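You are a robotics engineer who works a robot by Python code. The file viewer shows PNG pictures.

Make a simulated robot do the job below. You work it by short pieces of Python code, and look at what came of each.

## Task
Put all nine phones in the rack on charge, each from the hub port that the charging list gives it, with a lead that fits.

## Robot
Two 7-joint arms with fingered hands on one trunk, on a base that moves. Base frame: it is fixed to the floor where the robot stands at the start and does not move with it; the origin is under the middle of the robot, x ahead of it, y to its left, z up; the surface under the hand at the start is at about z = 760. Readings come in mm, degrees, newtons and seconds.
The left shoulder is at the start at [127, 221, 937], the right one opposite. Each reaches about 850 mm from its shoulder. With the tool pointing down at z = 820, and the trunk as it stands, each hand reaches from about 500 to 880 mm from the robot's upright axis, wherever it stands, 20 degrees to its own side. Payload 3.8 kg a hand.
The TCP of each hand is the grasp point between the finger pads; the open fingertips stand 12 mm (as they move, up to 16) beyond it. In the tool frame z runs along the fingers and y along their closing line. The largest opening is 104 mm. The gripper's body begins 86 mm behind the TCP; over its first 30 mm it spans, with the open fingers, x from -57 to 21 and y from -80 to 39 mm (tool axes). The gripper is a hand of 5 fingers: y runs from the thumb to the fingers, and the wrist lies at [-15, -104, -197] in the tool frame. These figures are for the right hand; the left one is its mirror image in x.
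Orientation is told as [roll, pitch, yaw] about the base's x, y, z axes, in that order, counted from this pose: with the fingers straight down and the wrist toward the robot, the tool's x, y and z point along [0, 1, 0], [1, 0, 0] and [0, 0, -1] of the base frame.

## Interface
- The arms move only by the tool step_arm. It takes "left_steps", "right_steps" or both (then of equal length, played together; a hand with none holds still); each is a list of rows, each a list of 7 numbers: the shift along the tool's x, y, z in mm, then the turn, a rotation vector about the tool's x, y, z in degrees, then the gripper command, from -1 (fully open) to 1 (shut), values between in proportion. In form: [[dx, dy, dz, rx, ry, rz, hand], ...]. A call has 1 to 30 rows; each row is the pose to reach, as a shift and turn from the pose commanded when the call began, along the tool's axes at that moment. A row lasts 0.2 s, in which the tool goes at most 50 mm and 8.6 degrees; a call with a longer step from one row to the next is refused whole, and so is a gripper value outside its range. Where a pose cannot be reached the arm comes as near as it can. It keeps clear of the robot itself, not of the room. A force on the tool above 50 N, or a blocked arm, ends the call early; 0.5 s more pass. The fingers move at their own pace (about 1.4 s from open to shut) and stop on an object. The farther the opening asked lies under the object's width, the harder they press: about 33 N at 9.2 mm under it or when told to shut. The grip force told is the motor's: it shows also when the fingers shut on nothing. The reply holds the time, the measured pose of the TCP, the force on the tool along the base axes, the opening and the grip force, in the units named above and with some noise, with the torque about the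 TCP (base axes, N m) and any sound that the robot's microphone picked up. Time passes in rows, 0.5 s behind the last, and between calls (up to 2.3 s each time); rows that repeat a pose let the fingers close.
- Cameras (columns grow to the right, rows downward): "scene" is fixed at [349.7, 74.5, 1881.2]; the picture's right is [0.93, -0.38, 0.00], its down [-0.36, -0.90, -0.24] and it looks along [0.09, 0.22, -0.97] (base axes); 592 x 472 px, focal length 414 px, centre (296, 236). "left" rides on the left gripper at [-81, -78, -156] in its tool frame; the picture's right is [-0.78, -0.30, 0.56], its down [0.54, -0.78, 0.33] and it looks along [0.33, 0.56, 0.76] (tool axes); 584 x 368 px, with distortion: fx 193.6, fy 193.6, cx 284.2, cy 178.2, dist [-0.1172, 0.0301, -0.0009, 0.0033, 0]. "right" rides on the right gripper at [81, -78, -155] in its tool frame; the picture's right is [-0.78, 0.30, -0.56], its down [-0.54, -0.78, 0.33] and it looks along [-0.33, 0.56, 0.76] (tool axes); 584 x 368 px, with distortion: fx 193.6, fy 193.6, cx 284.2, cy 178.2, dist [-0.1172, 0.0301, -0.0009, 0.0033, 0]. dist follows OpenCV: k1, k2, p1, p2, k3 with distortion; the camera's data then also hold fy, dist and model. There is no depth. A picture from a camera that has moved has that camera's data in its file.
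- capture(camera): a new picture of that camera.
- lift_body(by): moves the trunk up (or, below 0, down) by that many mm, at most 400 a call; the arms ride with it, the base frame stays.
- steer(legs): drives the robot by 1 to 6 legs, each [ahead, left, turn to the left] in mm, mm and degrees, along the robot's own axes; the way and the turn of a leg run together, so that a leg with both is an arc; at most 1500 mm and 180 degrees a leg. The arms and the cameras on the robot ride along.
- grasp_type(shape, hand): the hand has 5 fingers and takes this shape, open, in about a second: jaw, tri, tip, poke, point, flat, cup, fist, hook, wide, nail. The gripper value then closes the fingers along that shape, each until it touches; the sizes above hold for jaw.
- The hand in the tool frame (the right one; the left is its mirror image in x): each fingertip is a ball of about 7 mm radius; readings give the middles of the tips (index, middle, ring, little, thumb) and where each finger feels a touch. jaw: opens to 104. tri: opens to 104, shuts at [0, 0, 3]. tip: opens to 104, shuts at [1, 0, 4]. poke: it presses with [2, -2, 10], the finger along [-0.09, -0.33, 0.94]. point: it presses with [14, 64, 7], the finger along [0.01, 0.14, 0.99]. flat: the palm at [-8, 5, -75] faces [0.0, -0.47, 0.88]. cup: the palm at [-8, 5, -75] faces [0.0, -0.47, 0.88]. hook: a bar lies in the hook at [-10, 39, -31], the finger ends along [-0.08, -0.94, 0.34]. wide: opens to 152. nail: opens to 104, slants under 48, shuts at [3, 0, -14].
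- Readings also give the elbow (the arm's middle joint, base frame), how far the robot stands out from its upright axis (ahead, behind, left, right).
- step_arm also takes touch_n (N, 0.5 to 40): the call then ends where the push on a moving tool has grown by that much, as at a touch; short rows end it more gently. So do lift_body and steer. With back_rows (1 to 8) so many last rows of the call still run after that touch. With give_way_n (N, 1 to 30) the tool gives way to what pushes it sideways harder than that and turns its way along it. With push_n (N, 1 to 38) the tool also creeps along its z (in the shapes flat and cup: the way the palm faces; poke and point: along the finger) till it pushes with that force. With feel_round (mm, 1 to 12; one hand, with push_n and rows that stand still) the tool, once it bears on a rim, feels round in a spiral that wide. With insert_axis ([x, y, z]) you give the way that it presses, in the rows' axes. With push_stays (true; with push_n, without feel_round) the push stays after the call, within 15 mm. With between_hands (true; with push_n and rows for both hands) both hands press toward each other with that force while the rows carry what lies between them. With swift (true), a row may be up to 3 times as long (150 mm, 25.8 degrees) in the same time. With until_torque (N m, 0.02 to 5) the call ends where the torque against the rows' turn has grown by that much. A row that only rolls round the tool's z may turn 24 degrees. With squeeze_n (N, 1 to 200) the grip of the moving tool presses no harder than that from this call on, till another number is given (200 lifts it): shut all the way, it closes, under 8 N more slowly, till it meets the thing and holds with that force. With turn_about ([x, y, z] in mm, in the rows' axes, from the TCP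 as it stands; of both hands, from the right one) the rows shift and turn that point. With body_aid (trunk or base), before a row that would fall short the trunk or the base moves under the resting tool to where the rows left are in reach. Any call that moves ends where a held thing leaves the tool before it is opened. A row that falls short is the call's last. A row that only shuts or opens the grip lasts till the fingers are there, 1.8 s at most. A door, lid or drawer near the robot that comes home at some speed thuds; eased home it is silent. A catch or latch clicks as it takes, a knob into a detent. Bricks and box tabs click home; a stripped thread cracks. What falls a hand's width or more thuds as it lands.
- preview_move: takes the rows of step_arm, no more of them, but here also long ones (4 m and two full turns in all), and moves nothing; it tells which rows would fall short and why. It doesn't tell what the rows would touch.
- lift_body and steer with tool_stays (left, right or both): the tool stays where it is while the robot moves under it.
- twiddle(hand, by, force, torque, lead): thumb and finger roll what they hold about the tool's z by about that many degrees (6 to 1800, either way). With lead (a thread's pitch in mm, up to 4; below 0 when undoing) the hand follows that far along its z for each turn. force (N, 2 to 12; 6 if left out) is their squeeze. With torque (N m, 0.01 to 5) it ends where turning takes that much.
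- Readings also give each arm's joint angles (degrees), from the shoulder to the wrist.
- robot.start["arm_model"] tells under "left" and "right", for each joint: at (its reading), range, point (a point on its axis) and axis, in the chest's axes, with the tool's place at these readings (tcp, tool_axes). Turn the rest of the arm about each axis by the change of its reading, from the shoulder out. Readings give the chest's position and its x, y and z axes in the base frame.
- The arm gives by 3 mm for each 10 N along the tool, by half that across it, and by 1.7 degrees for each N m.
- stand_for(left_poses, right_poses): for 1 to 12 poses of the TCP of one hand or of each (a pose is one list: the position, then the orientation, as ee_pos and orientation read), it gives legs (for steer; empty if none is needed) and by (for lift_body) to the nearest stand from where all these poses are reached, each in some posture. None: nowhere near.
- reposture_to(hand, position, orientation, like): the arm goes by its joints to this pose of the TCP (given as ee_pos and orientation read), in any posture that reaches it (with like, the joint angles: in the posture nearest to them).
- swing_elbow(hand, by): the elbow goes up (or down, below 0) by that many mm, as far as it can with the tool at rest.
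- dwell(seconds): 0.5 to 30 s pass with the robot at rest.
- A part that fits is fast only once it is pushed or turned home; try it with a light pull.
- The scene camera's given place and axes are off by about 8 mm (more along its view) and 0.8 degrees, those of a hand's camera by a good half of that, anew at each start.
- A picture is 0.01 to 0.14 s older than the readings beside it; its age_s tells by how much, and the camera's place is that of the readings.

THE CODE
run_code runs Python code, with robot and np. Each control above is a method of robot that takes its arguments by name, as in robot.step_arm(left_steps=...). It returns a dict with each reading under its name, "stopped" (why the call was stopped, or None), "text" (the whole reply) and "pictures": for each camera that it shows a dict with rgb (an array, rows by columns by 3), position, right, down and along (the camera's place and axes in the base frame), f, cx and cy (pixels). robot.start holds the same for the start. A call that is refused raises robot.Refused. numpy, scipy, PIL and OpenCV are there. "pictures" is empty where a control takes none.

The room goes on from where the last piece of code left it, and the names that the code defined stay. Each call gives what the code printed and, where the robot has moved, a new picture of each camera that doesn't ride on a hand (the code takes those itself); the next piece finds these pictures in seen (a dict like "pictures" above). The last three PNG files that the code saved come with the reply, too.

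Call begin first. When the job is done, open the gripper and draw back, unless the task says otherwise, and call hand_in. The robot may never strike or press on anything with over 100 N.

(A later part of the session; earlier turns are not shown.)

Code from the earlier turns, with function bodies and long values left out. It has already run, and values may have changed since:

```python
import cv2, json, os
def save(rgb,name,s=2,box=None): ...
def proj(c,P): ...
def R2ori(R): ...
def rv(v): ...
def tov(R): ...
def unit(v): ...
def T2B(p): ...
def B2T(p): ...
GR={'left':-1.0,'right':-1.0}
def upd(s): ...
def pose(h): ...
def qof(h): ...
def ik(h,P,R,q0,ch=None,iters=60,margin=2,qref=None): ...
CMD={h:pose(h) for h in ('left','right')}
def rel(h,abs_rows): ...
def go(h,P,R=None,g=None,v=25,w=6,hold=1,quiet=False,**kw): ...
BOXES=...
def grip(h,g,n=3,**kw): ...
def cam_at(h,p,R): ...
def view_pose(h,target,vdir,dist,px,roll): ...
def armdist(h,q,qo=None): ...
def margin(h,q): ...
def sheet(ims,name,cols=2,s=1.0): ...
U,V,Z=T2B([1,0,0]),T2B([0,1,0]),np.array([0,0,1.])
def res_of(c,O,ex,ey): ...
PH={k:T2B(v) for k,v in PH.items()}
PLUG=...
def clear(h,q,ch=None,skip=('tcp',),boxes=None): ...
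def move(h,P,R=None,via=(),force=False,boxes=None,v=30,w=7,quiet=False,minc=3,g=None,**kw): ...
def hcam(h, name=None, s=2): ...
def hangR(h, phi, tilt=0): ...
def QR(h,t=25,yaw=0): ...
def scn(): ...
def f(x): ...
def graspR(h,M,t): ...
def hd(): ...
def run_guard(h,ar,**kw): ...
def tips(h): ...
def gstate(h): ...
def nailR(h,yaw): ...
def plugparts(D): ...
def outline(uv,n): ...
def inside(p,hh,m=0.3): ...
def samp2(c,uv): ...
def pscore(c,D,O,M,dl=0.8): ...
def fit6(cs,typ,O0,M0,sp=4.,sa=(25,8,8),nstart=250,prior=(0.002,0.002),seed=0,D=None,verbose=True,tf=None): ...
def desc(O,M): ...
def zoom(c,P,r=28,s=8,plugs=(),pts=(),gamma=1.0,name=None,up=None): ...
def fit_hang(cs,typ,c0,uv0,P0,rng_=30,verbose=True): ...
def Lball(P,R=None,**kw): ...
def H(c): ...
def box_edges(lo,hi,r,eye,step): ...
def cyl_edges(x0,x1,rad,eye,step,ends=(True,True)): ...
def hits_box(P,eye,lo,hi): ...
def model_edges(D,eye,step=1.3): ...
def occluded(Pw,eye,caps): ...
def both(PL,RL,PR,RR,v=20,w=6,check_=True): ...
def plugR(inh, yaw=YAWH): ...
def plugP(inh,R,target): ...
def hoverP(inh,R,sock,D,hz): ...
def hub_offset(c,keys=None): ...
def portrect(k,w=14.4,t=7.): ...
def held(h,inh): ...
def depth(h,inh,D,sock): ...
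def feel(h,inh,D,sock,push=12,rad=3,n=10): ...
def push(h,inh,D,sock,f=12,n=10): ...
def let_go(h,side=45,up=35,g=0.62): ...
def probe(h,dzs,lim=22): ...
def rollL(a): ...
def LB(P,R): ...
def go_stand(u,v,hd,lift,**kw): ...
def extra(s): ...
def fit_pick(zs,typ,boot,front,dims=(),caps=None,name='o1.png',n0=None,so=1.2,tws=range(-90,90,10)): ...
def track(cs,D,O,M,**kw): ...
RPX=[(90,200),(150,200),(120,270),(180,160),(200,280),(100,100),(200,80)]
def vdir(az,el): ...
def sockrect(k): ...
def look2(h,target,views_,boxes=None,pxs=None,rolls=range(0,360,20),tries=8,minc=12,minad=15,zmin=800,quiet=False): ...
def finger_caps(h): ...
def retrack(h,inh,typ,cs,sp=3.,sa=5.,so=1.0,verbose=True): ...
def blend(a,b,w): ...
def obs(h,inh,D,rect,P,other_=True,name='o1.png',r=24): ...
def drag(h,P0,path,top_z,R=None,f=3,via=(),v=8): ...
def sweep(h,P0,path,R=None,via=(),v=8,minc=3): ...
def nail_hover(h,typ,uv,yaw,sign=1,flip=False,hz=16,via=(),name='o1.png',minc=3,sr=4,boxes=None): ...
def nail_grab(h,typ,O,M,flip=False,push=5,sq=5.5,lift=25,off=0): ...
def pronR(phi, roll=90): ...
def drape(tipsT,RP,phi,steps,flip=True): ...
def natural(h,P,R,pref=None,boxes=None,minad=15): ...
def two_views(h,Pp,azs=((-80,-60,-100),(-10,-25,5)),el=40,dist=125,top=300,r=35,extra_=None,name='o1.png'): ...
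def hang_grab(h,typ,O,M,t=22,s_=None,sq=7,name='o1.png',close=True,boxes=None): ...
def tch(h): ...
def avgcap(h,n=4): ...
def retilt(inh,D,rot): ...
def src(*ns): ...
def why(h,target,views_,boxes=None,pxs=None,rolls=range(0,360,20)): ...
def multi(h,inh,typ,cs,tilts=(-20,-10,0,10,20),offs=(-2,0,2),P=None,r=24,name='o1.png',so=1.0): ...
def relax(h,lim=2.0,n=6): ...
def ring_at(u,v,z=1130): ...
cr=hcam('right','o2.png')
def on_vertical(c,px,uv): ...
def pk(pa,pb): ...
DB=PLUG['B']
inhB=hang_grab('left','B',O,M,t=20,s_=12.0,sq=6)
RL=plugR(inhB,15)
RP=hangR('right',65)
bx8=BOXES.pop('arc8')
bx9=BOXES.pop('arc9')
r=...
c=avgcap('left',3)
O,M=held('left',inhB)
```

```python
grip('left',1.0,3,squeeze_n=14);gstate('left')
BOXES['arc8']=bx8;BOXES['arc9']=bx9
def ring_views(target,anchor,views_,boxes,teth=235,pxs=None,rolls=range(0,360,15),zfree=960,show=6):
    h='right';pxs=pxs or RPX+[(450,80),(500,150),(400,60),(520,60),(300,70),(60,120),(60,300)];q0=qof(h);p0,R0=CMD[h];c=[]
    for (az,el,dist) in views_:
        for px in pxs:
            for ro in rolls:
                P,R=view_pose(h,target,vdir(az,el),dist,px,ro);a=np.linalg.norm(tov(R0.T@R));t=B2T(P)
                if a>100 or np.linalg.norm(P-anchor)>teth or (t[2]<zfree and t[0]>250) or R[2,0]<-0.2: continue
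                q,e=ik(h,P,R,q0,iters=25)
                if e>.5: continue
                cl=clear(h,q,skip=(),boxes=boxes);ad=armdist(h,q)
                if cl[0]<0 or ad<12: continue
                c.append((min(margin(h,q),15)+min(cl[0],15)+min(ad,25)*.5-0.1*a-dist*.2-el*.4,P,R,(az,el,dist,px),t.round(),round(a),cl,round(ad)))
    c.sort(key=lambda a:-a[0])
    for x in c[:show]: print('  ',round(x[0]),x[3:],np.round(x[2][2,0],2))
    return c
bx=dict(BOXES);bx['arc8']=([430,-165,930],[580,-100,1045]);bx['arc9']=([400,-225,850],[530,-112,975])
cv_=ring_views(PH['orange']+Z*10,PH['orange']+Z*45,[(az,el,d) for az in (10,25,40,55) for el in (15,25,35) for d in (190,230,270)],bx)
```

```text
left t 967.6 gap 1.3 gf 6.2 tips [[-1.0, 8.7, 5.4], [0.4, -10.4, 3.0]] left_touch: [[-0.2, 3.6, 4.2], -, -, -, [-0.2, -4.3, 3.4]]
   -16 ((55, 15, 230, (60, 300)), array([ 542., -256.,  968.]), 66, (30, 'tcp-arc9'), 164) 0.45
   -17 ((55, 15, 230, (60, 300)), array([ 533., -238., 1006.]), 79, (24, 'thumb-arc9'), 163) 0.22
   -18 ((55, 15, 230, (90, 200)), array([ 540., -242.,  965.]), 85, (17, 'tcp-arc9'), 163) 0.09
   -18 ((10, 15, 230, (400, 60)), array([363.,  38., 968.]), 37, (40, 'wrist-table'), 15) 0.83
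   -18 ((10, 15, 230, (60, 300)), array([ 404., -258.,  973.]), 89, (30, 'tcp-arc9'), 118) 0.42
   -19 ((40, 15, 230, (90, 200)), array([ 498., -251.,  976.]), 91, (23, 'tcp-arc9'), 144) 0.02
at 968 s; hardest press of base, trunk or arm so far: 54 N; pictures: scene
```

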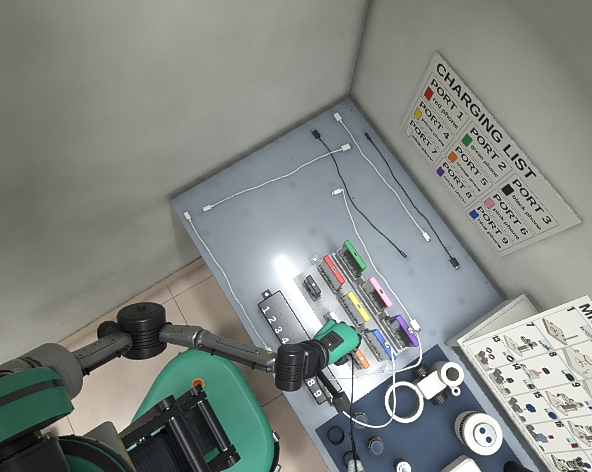

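```python
upd(robot.dwell(seconds=1));gstate('left')
cv_.sort(key=lambda x:x[5]+x[3][2]*.25)
for x in cv_[:14]: print('  ',x[3:],np.round(x[2][2,0],2))
```

```text
left t 968.6 gap 1.3 gf 6.2 tips [[-1.0, 8.7, 5.4], [0.4, -10.4, 3.0]] left_touch: [[0.5, 4.1, 4.0], -, -, -, [0.3, -2.9, 3.6]]
   ((10, 15, 230, (400, 60)), array([363.,  38., 968.]), 37, (40, 'wrist-table'), 15) 0.83
   ((10, 35, 270, (400, 60)), array([327.,  40., 969.]), 27, (71, 'h1-arc9'), 29) 0.95
   ((10, 25, 270, (400, 60)), array([329.,  38., 973.]), 28, (77, 'h1-arc9'), 32) 0.92
   ((10, 25, 270, (450, 80)), array([319.,  44., 974.]), 29, (63, 'wrist-micro1'), 28) 0.96
   ((25, 25, 230, (400, 60)), array([338.,  13., 966.]), 40, (37, 'wrist-micro1'), 22) 0.9
   ((10, 35, 270, (450, 80)), array([316.,  44., 967.]), 31, (65, 'h1-arc9'), 26) 1.0
   ((25, 35, 230, (450, 80)), array([328.,  20., 964.]), 42, (31, 'h1-arc9'), 12) 0.98
   ((10, 15, 230, (520, 60)), array([323.,  59., 961.]), 43, (9, 'wrist-micro1'), 27) 0.88
   ((25, 15, 230, (400, 60)), array([335.,   5., 972.]), 46, (7, 'wrist-micro1'), 23) 0.82
   ((10, 15, 270, (400, 60)), array([325.,  31., 978.]), 37, (67, 'wrist-table'), 36) 0.83
   ((10, 15, 270, (450, 80)), array([317.,  36., 983.]), 37, (42, 'wrist-micro1'), 29) 0.86
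   ((10, 35, 270, (520, 60)), array([305.,  59., 999.]), 37, (79, 'h1-arc9'), 13) 0.98
   ((10, 25, 270, (520, 60)), array([ 305.,   54., 1005.]), 38, (63, 'wrist-micro1'), 12) 0.91
   ((10, 25, 270, (400, 60)), array([ 346.,   30., 1008.]), 38, (76, 'h1-arc9'), 12) 0.81
at 969 s; hardest press of base, trunk or arm so far: 54 N; pictures: scene
```

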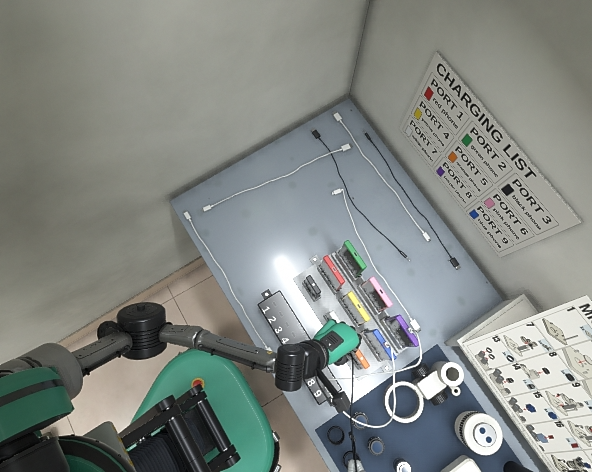

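```python
s=grip('left',1.0,8,squeeze_n=16);gstate('left');print(s['text'][-900:])
c=avgcap('left',3);O,M=held('left',inhB)
sheet([zoom(c,O-M[:,0]*15,20,16,[(DB,O,M)],gamma=.6,up=U),zoom(c,O-M[:,0]*15,20,16,gamma=.5,up=U)],'o1.png')
```

```text
left t 970.3 gap 2.8 gf 7.3 tips [[-1.5, 7.8, 4.5], [0.4, -10.4, 3.0]] left_touch: [[-0.4, 3.8, 4.5], -, -, -, [0.1, -4.2, 2.5]]
]
left_elbow: [65.5, 220.7, 995.2]
right_ee_pos: [368.4, -151.8, 1063.8]
right_orientation: [90.4, 0.1, -14.5]
right_ft_force: [1.3, 0.0, -0.2]
right_mean force: [-0.23, -0.04, -0.13]
right_wrist_torque: [-0.02, -0.01, -0.03]
right_finger_gap: 0.0
right_gripper_force: 2.8
right_shape: tip
right_fingertips: [[2.2, 3.0, 4.3], [-9.4, -3.4, -52.7], [-24.9, -6.8, -59.7], [-36.1, -6.9, -65.5], [-2.5, -5.8, 4.0]]
right_joint angles: [-27.1, 51.2, 3.7, 134.1, -13.2, -3.5, 148.0]
right_elbow: [-42.6, -519.4, 1058.0]
left joints allow a turn about the tool's z of: [160.0, -70.0]
trunk travel left (down, up): [-301.0, 156.0]
robot x, y, heading: [-87.5, -68.6, 10.8]
stands out: [580.0, 392.0, 354.0, 530.0]
chest position: [-96.0, -71.3, 1230.1]
chest axes: [[0.9809, 0.1832, -0.0649], [-0.1836, 0.983, 0.0001], [0.0639, 0.0118, 0.9979]]
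hardest press of base, trunk or arm so far: 54 N
stops so far: 1
at 970 s; hardest press of base, trunk or arm so far: 54 N; pictures: scene, o1.png
```

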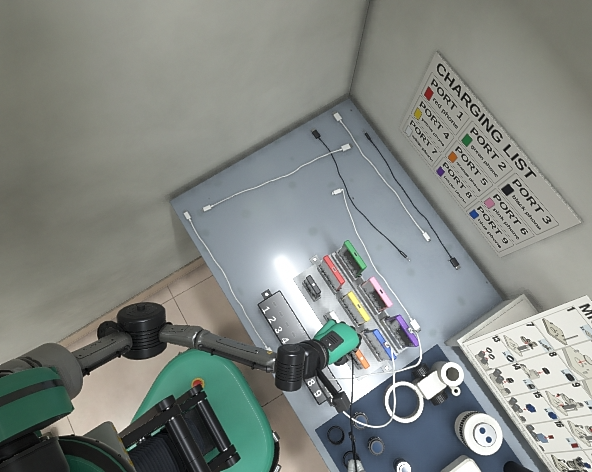

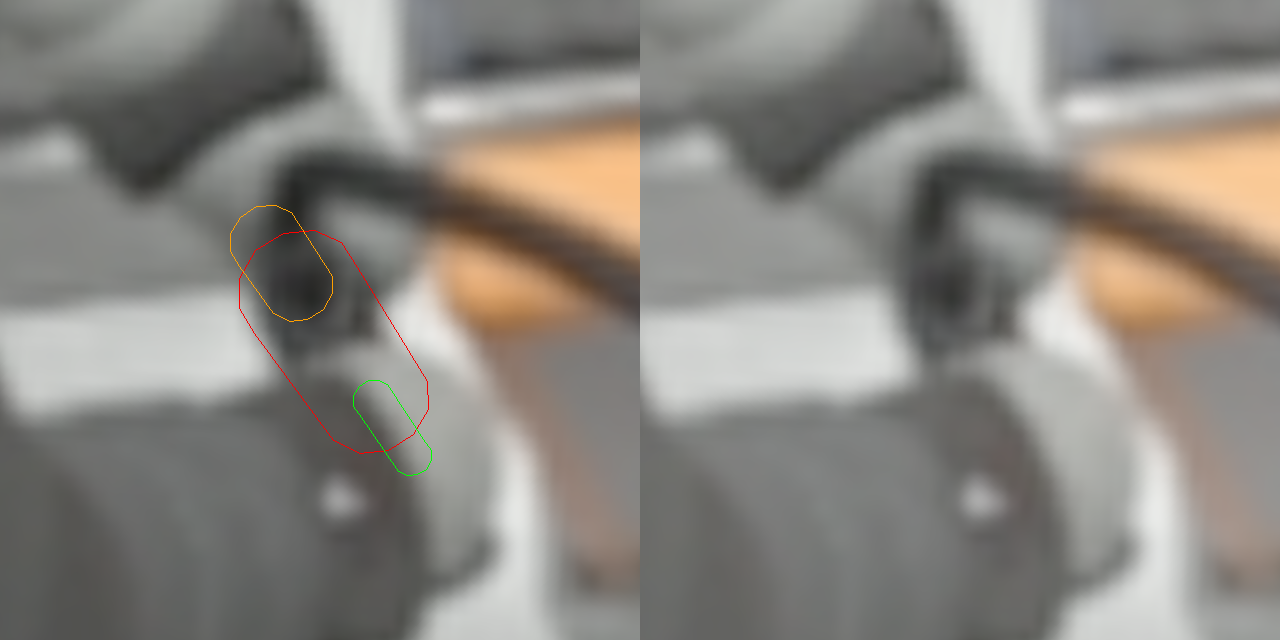

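```python
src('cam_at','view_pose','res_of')
def free_px(uv):
    x,y=uv
    if x<12 or x>572 or y<12 or y>356: return False
    poly=np.array([(255,215),(275,165),(335,125),(375,135),(445,190),(584,205),(584,368),(395,368),(380,290),(345,250),(270,245)],np.float32)
    return cv2.pointPolygonTest(poly,(float(x),float(y)),True)<-18
def ring_views2(target,anchor,boxes,teth=235,n=6000,seed=0,zmin=975,elmax=32,vmax=-150,rot=70):
    rng=np.random.default_rng(seed);h='right';q0=qof(h);p0,R0=CMD[h];c=[]
    for i in range(n):
        P=T2B([rng.uniform(280,480),rng.uniform(-330,vmax),rng.uniform(zmin,1100)])
        if np.linalg.norm(P-anchor)>teth: continue
        R=hangR('right',rng.uniform(10,100))@rv([0,rng.uniform(-35,35),0])@rv([0,0,rng.uniform(-100,100)])
        a=np.linalg.norm(tov(R0.T@R))
        if a>rot: continue
        cc=dict(cr);cc.update(cam_at(h,P,R));d=target-cc['position'];dist=np.linalg.norm(d)
        if d@cc['along']<0.4*dist: continue
        el=np.degrees(np.arcsin(-d[2]/dist));uv=proj(cc,target)[0]
        if el>elmax or el<8 or not free_px(uv): continue
        e1=unit(np.cross(d,Z));e2=unit(np.cross(d,e1));r=res_of(cc,target,e1,e2)
        c.append((r[0]**.7*r[1]**.3,P,R,round(a),round(el),round(np.degrees(np.arctan2(*B2T(d)[1::-1]))),round(dist),uv.round()))
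    c.sort(key=lambda x:-x[0]);out=[]
    for x in c[:60]:
        q,e=ik(h,x[1],x[2],q0,iters=25)
        if e>.5: continue
        cl=clear(h,q,skip=(),boxes=boxes);ad=armdist(h,q)
        if cl[0]<0 or ad<12: continue
        out.append(x);print('  ',round(x[0],2),B2T(x[1]).round(),x[3:],cl,round(ad),round(margin(h,q)),round(x[2][2,0],2))
        if len(out)>=6: break
    return out
cv_=ring_views2(PH['orange']+Z*8,PH['orange']+Z*45,bx,n=30000)
```

```text
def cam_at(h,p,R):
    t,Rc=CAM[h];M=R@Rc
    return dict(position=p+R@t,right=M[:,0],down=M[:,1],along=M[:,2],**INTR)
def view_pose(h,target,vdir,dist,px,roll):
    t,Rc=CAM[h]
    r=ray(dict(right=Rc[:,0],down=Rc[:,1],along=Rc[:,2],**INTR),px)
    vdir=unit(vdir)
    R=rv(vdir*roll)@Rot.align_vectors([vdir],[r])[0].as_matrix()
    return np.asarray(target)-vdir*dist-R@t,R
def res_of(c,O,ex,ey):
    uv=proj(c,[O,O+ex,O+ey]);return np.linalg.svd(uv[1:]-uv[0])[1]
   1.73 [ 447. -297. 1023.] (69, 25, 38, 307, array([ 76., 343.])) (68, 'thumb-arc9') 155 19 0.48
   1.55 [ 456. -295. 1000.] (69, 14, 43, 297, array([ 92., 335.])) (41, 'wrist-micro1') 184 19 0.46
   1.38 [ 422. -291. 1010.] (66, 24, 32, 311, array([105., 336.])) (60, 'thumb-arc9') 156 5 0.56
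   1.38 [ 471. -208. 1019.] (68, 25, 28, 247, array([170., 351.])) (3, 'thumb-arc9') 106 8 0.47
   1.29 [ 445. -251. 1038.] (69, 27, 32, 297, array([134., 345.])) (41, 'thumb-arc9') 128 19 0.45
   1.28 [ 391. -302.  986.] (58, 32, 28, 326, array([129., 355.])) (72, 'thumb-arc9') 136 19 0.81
at 970 s; hardest press of base, trunk or arm so far: 54 N; pictures: none, as the robot has not moved
```

```python
x=cv_[0];Pv=x[1]+V*10-U*5;Rv=x[2]
inhB2=(lambda M,s_: (inhB[0]-inhB[1][:,0]*s_+M[:,0]*s_,M))(inhB[1]@rv([0,0,8.5]),12.5)
RL=plugR(inhB2,15);print(R2ori(RL), B2T(held('left',inhB2)[1][:,0]).round(2))
move('right',Pv,Rv,boxes=bx,v=10,w=4,touch_n=4)
gstate('left');gstate('right')
c=avgcap('left',2);c2=avgcap('right',3);O,M=held('left',inhB2)
sheet([zoom(c2,O,35,9,[(DB,O,M)],gamma=.7),zoom(c,O-M[:,0]*15,20,16,[(DB,O,M)],gamma=.6,up=U)],'o1.png');save(c2['rgb'],'o2.png',2)
```

```text
[-28.64906893   0.6341815   25.42745118] [-0.04  0.14 -0.99]
right T [ 441.1 -286.6 1021.4] ori [67.2, -58.8, -34.6] F [-0.9 -0.3 -0.5] gap 0.0 gf 2.7 q [ -6  -1  12 110 -56  20  93] elb [ -87 -277  935]
   left t 976.4 gap 3.1 gf 7.3 tips [[-1.5, 7.8, 4.5], [-0.1, -10.2, 3.5]] left_touch: [[0.5, 4.2, 3.8], -, -, -, [0.1, -4.3, 3.3]]
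   right t 976.4 gap 0.0 gf 2.7 tips [[2.2, 3.0, 4.3], [-2.5, -5.8, 4.0]] None
at 977 s; hardest press of base, trunk or arm so far: 54 N; pictures: scene, o1.png, o2.png
```

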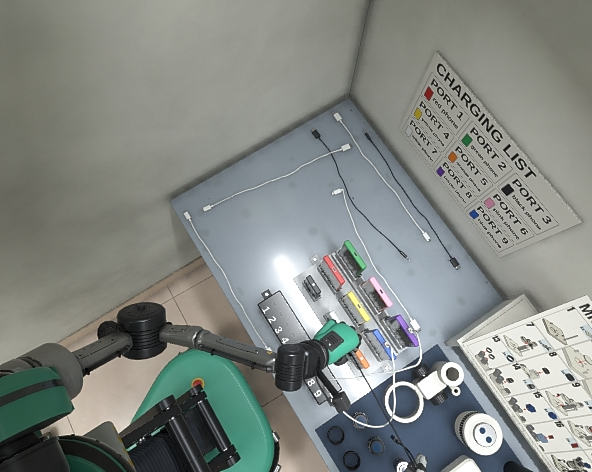

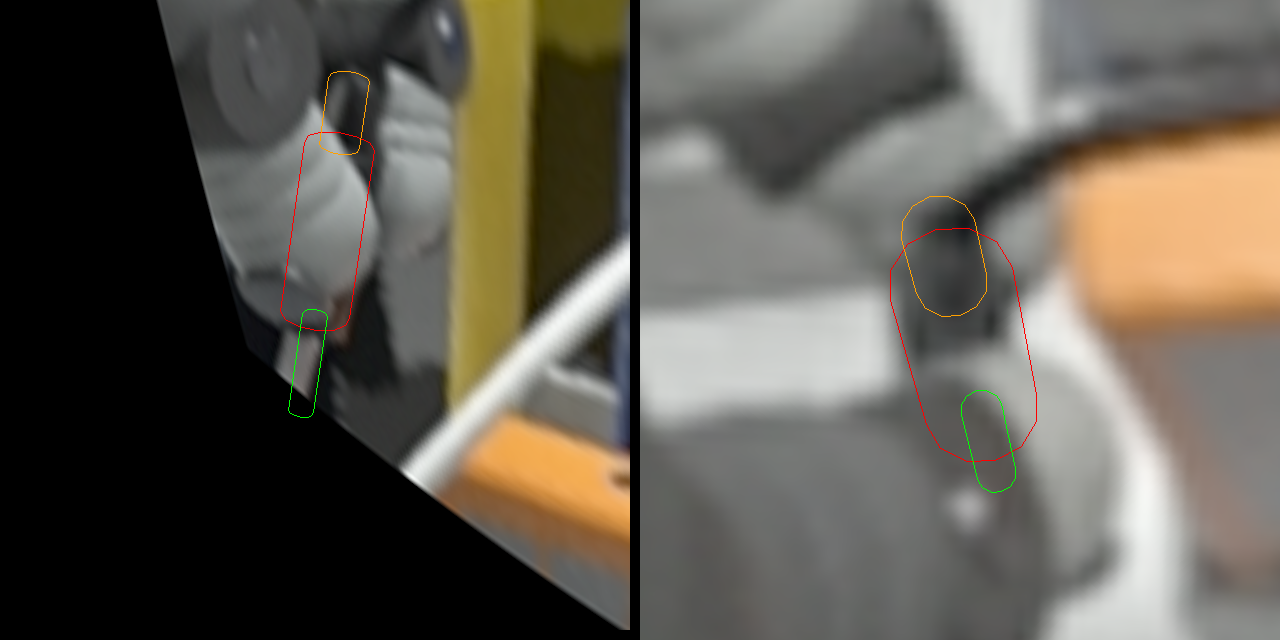

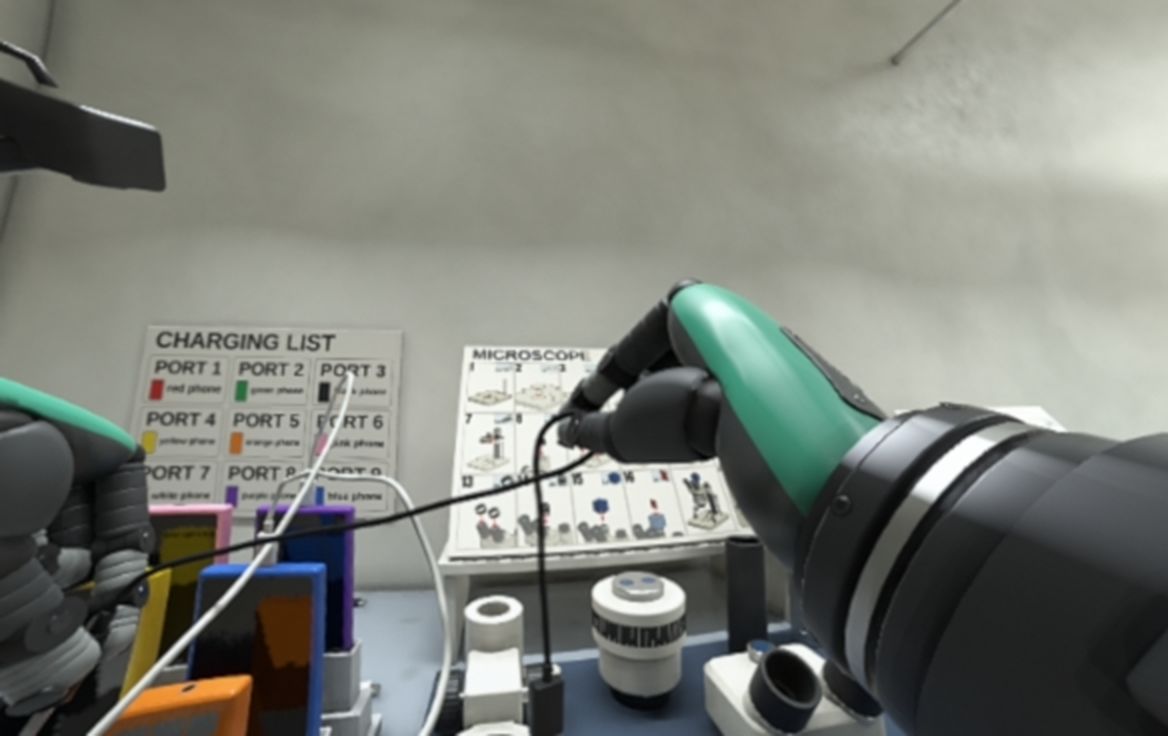

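```python
def tilt(inh,az=0,ay=0,s_=12.5):
    M=inh[1]@rv([0,ay,az]);return (inh[0]-inh[1][:,0]*s_+M[:,0]*s_,M)
inhB2=tilt(inhB,13)
RL=plugR(inhB2,15);bn={k:v for k,v in BOXES.items() if not k.startswith('arc')}
Ph=hoverP(inhB2,RL,PH['orange']+V*1.0-U*0.6,DB,7)
q,e=ik('left',Ph-Z*19,RL,qof('left'));print(clear('left',q,boxes=bn))
move('left',Ph,RL,boxes=bn,v=6,w=3)
Rv2=rv(unit(np.cross(Z,vdir(38,0)))*5)@rv(Z*5)@Rv
move('right',Pv,Rv2,boxes=bx,v=10,w=3)
gstate('left')
c=avgcap('left',2);c2=avgcap('right',4);O,M=held('left',inhB2)
sheet([zoom(c2,PH['orange']+Z*20,28,11,[(DB,O,M)],[sockrect('orange')],gamma=.6),zoom(c2,PH['orange']+Z*20,28,11,gamma=.6),zoom(c,O-M[:,0]*15,19,16,[(DB,O,M)],gamma=.6,up=U)],'o1.png',3)
```

```text
(13, 'h2-row2')
left T [467.6 -87.1 920.6] ori [-33.1, 0.5, 25.2] F [-0.3  0.1  0. ] gap 1.7 gf 7.3 q [ 35  13 -42  95  13 -66  72] elb [ 98 214 994]
right T [ 440.6 -288.7 1021. ] ori [58.1, -57.4, -22.0] F [ 0.7 -0.1  0.4] gap 0.0 gf 3.3 q [ -7  14   7 111 -54  14 101] elb [ -94 -348  947]
   left t 980.7 gap 1.7 gf 7.1 tips [[-1.5, 7.8, 4.5], [-0.8, -9.8, 2.8]] left_touch: [[0.0, 4.0, 4.6], -, -, -, [0.1, -3.8, 3.0]]
at 981 s; hardest press of base, trunk or arm so far: 54 N; pictures: scene, o1.png
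```

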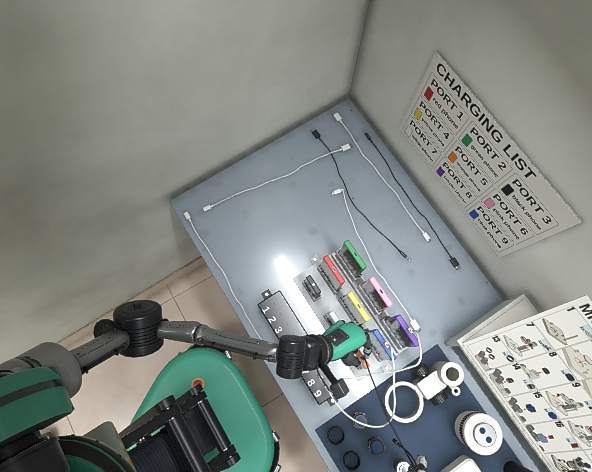

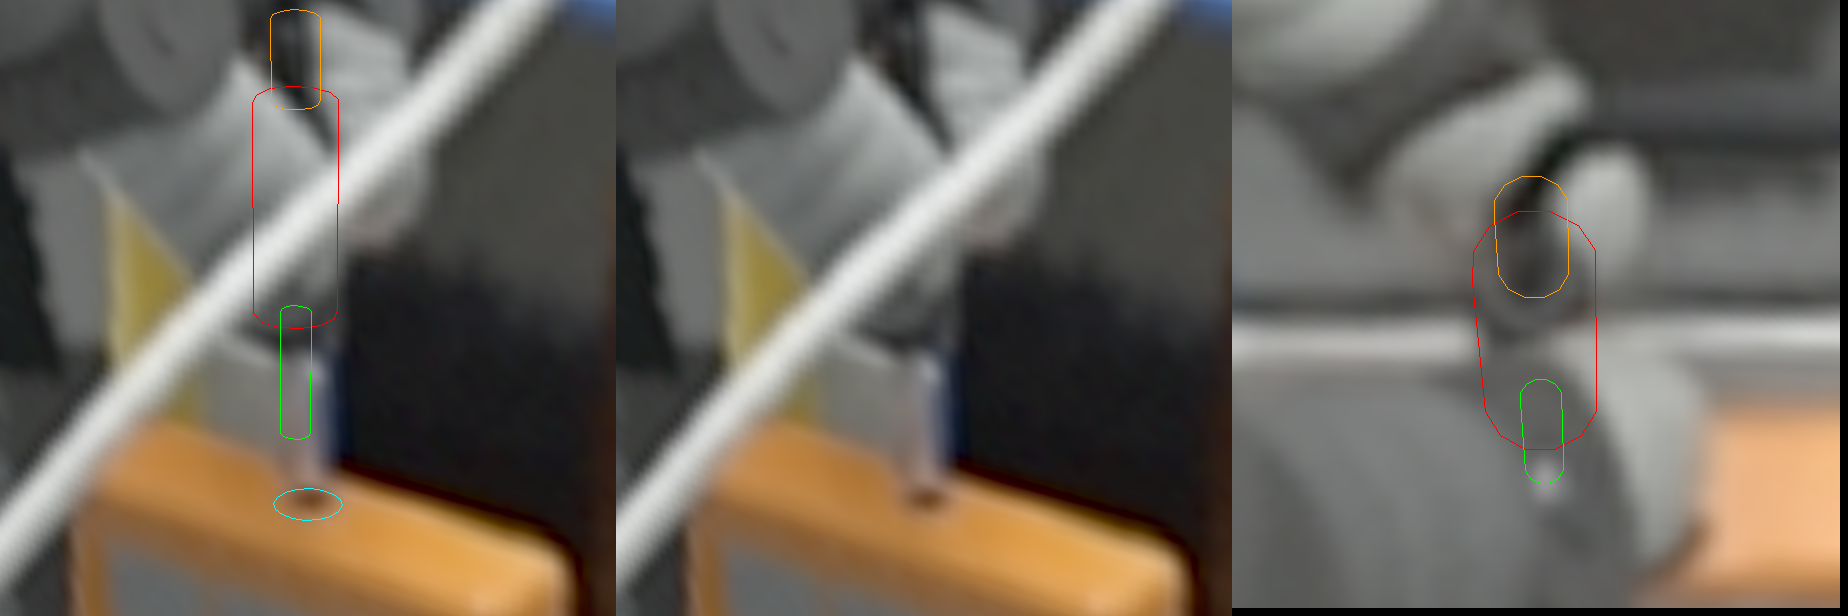

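```python
h='left'
inhB2=(inhB2[0]+inhB2[1][:,0]*3,inhB2[1])
go(h,CMD[h][0]+U*0.4-V*0.5,v=1,quiet=True)
go(h,CMD[h][0]-Z*9,v=0.7,touch_n=2.0);print(depth(h,inhB2,DB,PH['orange']))
def obsB(k,inh):
    c=avgcap('left',2);c2=avgcap('right',4);O,M=held('left',inh)
    sheet([zoom(c2,PH[k]+Z*14,24,12,[(DB,O,M)],[sockrect(k)],gamma=.6),zoom(c2,PH[k]+Z*14,24,12,gamma=.6),zoom(c,O-M[:,0]*15,18,16,[(DB,O,M)],gamma=.6,up=U)],'o1.png',3);return c,c2
obsB('orange',inhB2);None
```

```text
>> stopped in row 13 (left hand): touch
left T [467.9 -88.2 912.9] ori [-33.0, 0.5, 25.2] F [-0.1 -0.1  0. ] gap 3.7 gf 9.1 q [ 35  13 -42  94  12 -65  72] elb [101 213 993]
[ 0.7  0.5 -3.7]
at 984 s; hardest press of base, trunk or arm so far: 54 N; pictures: scene, o1.png
```

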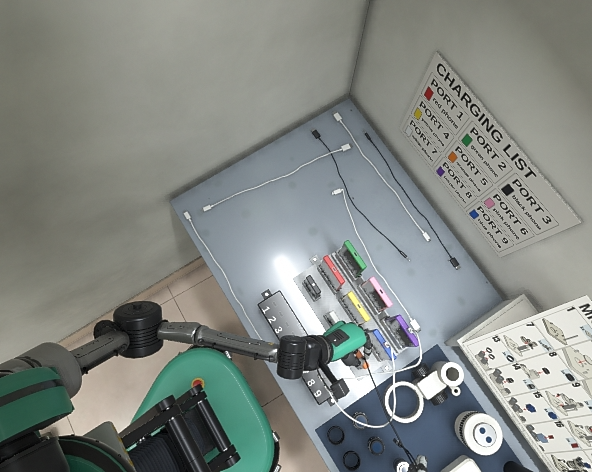

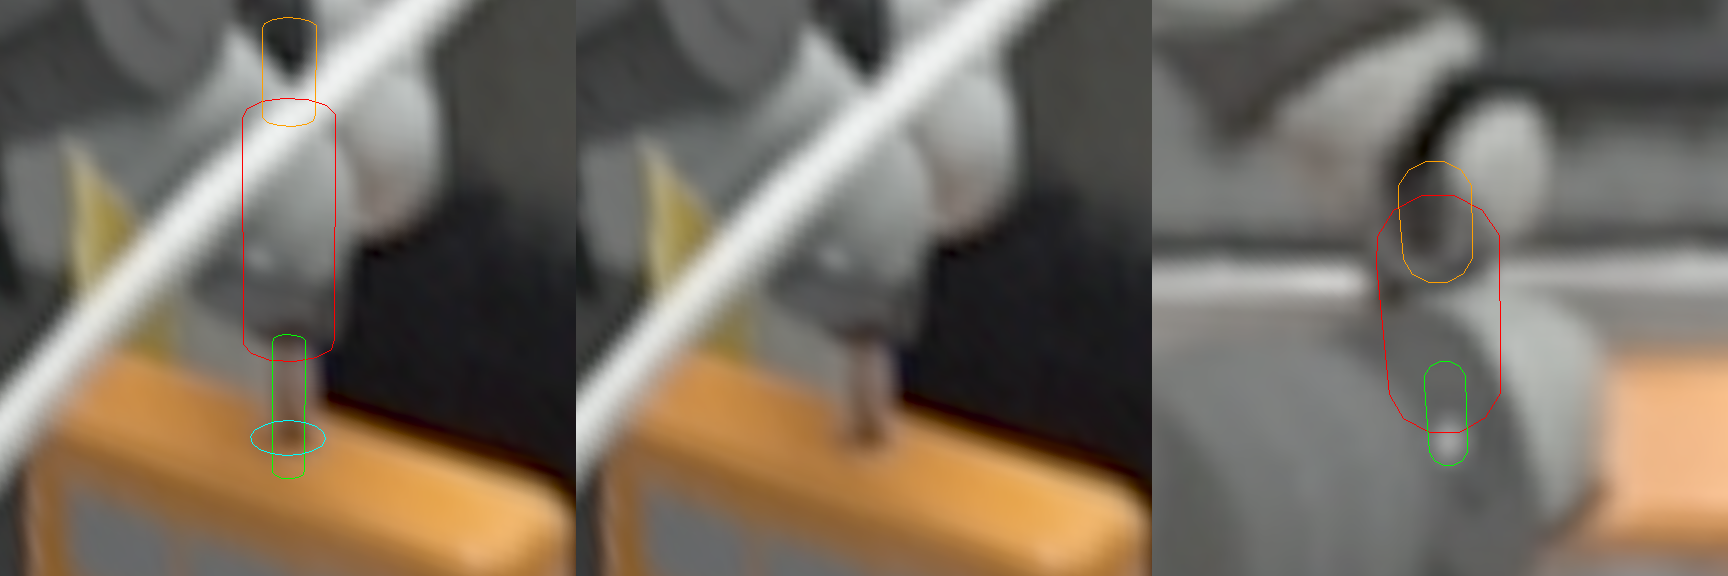

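```python
probe(h,[-1.5,-3,-4.5,-6,-7.5,-9],lim=7);print(depth(h,inhB2,DB,PH['orange']));gstate(h)
obsB('orange',inhB2);None
```

```text
cmd -1.5 z 912.8 F [0.3 0.1 2.6] tips [-0.2 -0.   2.8] gap 2.6
  cmd -3 z 912.2 F [ 0.3 -0.5  3.6] tips [-0.2 -0.   2.8] gap 2.5
  cmd -4.5 z 909.4 F [ 0.6 -0.3  3.5] tips [-0.2 -0.   2.8] gap 2.5
  cmd -6 z 909.4 F [ 0.2 -0.5  3.4] tips [-0.2 -0.   2.8] gap 2.5
  cmd -7.5 z 909.2 F [ 0.5 -0.4  5.5] tips [-0.2 -0.   2.8] gap 2.5
  cmd -9 z 907.0 F [ 0.5 -0.5  6.3] tips [-0.2 -0.   2.8] gap 2.3
[ 0.8 -1.4 -9.6]
   left t 989.8 gap 2.3 gf 15.6 tips [[-0.8, 8.0, 4.0], [0.4, -8.1, 1.7]] left_touch: [[0.4, 3.6, 4.3], -, -, -, [-0.3, -2.3, 1.9]]
at 990 s; hardest press of base, trunk or arm so far: 54 N; pictures: scene, o1.png
```

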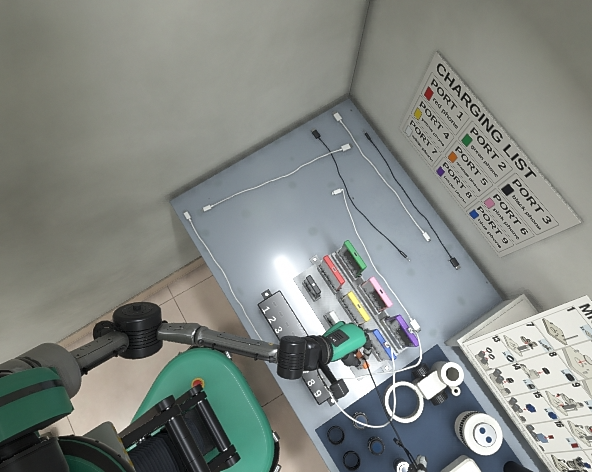

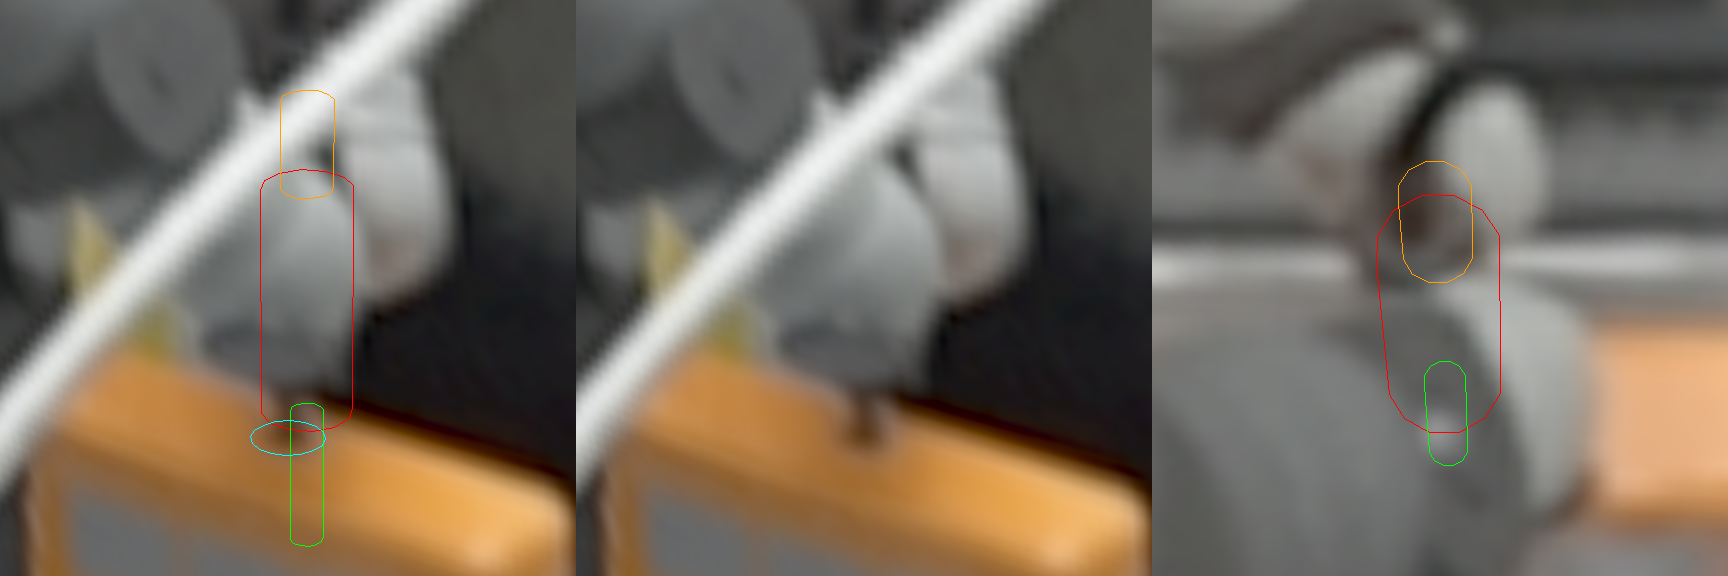

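```python
def probe2(h,step=1.5,n=10,lim=15):
    for k in range(n):
        p0,Rc=CMD[h]
        s=upd(robot.step_arm(**{h+'_steps':rel(h,[(p0-Z*step,Rc,GR[h])]*3)}));extra(s);CMD[h]=(p0-Z*step,Rc)
        p,R=pose(h);f=B2T(s[h+'_mean force']);print('  z',round(p[2],1),'F',f.round(1),'gap',s[h+'_finger_gap'],'gf',s[h+'_gripper_force'])
        if 'snap' in s['text'] or 'click' in s['text']: return True
        if abs(f[2])>lim or s['stopped']: return False
    return False
print(probe2(h,1.5,10,14));print(depth(h,inhB2,DB,PH['orange']));gstate(h)
obsB('orange',inhB2);None
```

```text
z 906.6 F [ 0.2 -0.2  7. ] gap 2.3 gf 16.0
  z 906.5 F [ 0.5 -0.4  8. ] gap 2.3 gf 16.1
  z 906.3 F [ 0.3 -0.4  9.5] gap 2.3 gf 15.9
  z 905.3 F [ 0.4 -0.6 10.3] gap 2.3 gf 15.3
  >> heard: snap
  z 901.2 F [ 0.8 -0.4  8.4] gap 2.3 gf 16.3
True
[  0.7  -1.9 -15.4]
   left t 993.3 gap 2.3 gf 16.3 tips [[-0.8, 8.0, 4.0], [-0.9, -7.8, 1.4]] left_touch: [[0.2, 4.0, 3.9], -, -, -, [-0.6, -2.7, 2.7]]
at 993 s; hardest press of base, trunk or arm so far: 54 N; pictures: scene, o1.png
```

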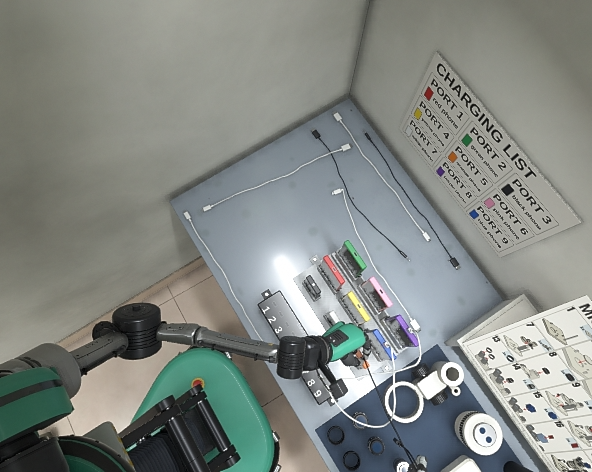

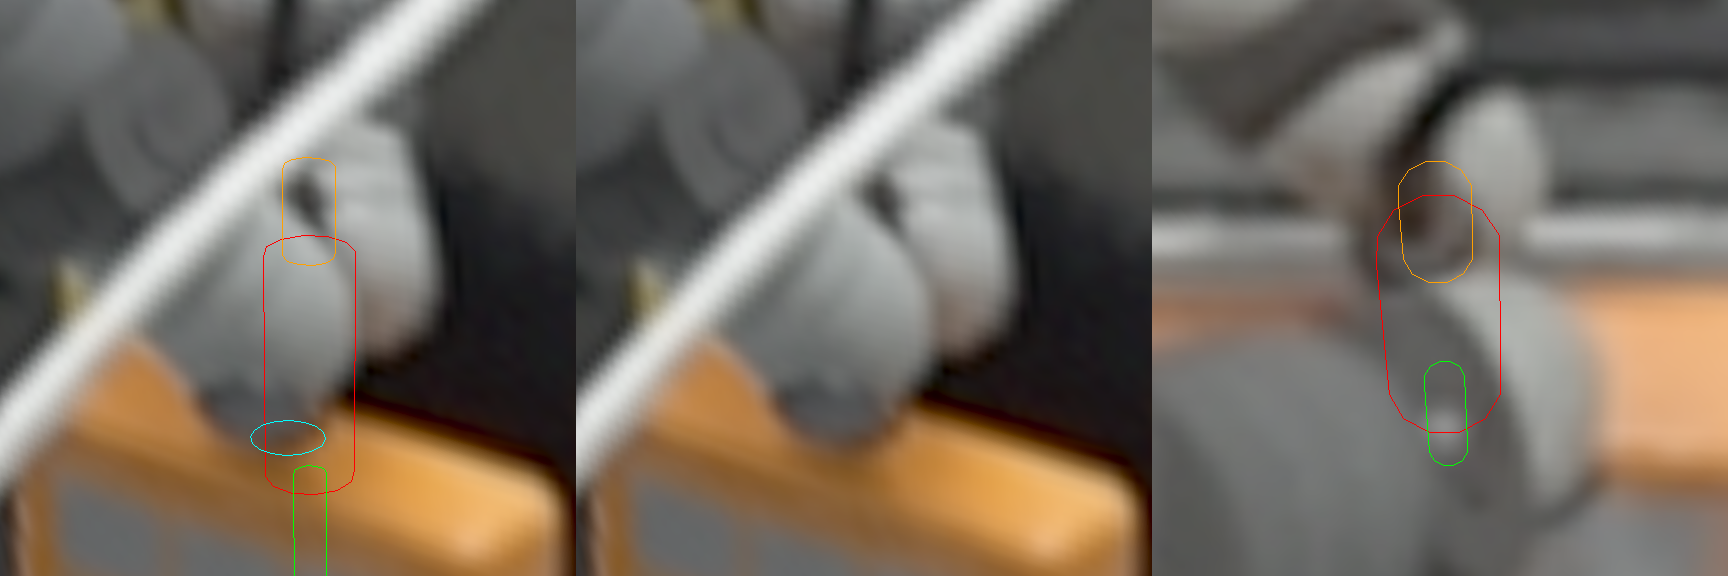

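```python
relax('left')
let_go('left',side=40,up=40,g=0.66)
go('left',CMD['left'][0]+Z*50+V*60-U*30,v=15)
c2=avgcap('right',3);c=hcam('left')
sheet([zoom(c2,PH['orange']+Z*14,40,7,gamma=.6),zoom(c,PH['orange']+Z*14,40,7,gamma=.7)],'o1.png');save(c['rgb'],'o2.png',2)
```

```text
relaxed F [ 0.5 -4.1  0.6]
left T [467.6 -48.2 941.9] ori [-33.1, 0.6, 25.6] F [ 0.1 -0.  -0.9] gap 16.7 gf 0.0 q [ 35  18 -38 100  17 -68  69] elb [ 97 240 998]
left T [438.1  11.5 992.1] ori [-33.1, 0.6, 25.6] F [-0.  -0.1 -1.5] gap 16.7 gf 0.1 q [ 32  27 -31 114  26 -75  68] elb [  81  288 1004]
at 1003 s; hardest press of base, trunk or arm so far: 54 N; pictures: scene, o1.png, o2.png
```

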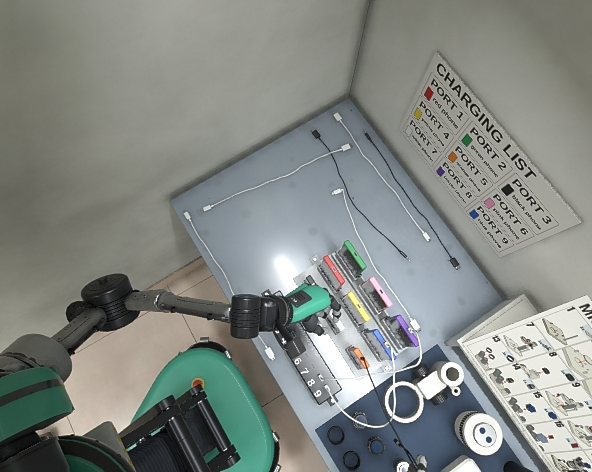

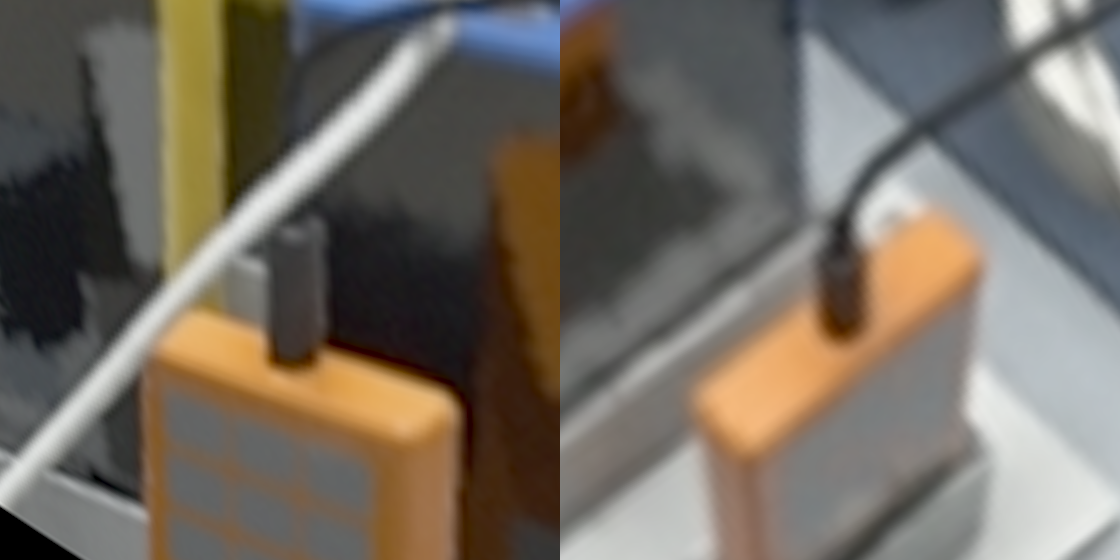

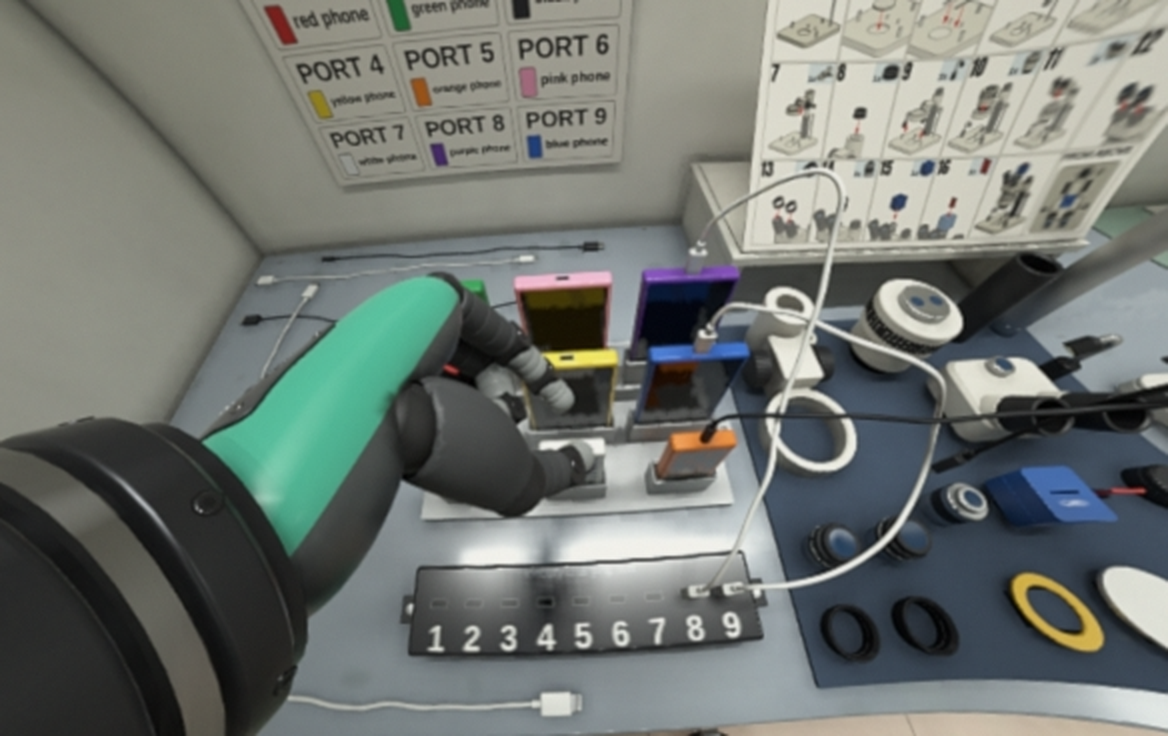

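```python
move('left',T2B([380,190,980]),QR('left',25,0))
RP=hangR('right',70)
move('right',T2B([350,-220,1075]),RP,boxes=bn,v=10,w=5,touch_n=4)
move('right',T2B([385,15,1090]),RP,via=[(T2B([360,-110,1105]),RP)],boxes=bn,v=10,w=5,touch_n=4)
upd(robot.dwell(seconds=2))
cl=hcam('left','o1.png');cr=hcam('right','o2.png')
```

```text
left T [381.  190.4 982.1] ori [-25.5, 0.2, 10.4] F [0.5 0.8 0. ] gap 16.7 gf 0.1 q [ 11  56  -5 118  63 -64  35] elb [ -15  409 1068]
right T [ 351.3 -218.7 1074.9] ori [90.0, 0.0, -9.6] F [ 0.4 -0.3  0.4] gap 0.0 gf 2.9 q [-21  59   2 130  -7   1 149] elb [-106 -523 1081]
right T [ 387.1   17.2 1088.4] ori [90.0, 0.0, -9.6] F [-0.1  0.5  0.3] gap 0.0 gf 2.9 q [ 21  26 -44 122 -15 -31 133] elb [  31 -386  973]
at 1024 s; hardest press of base, trunk or arm so far: 54 N; pictures: scene, o1.png, o2.png
```

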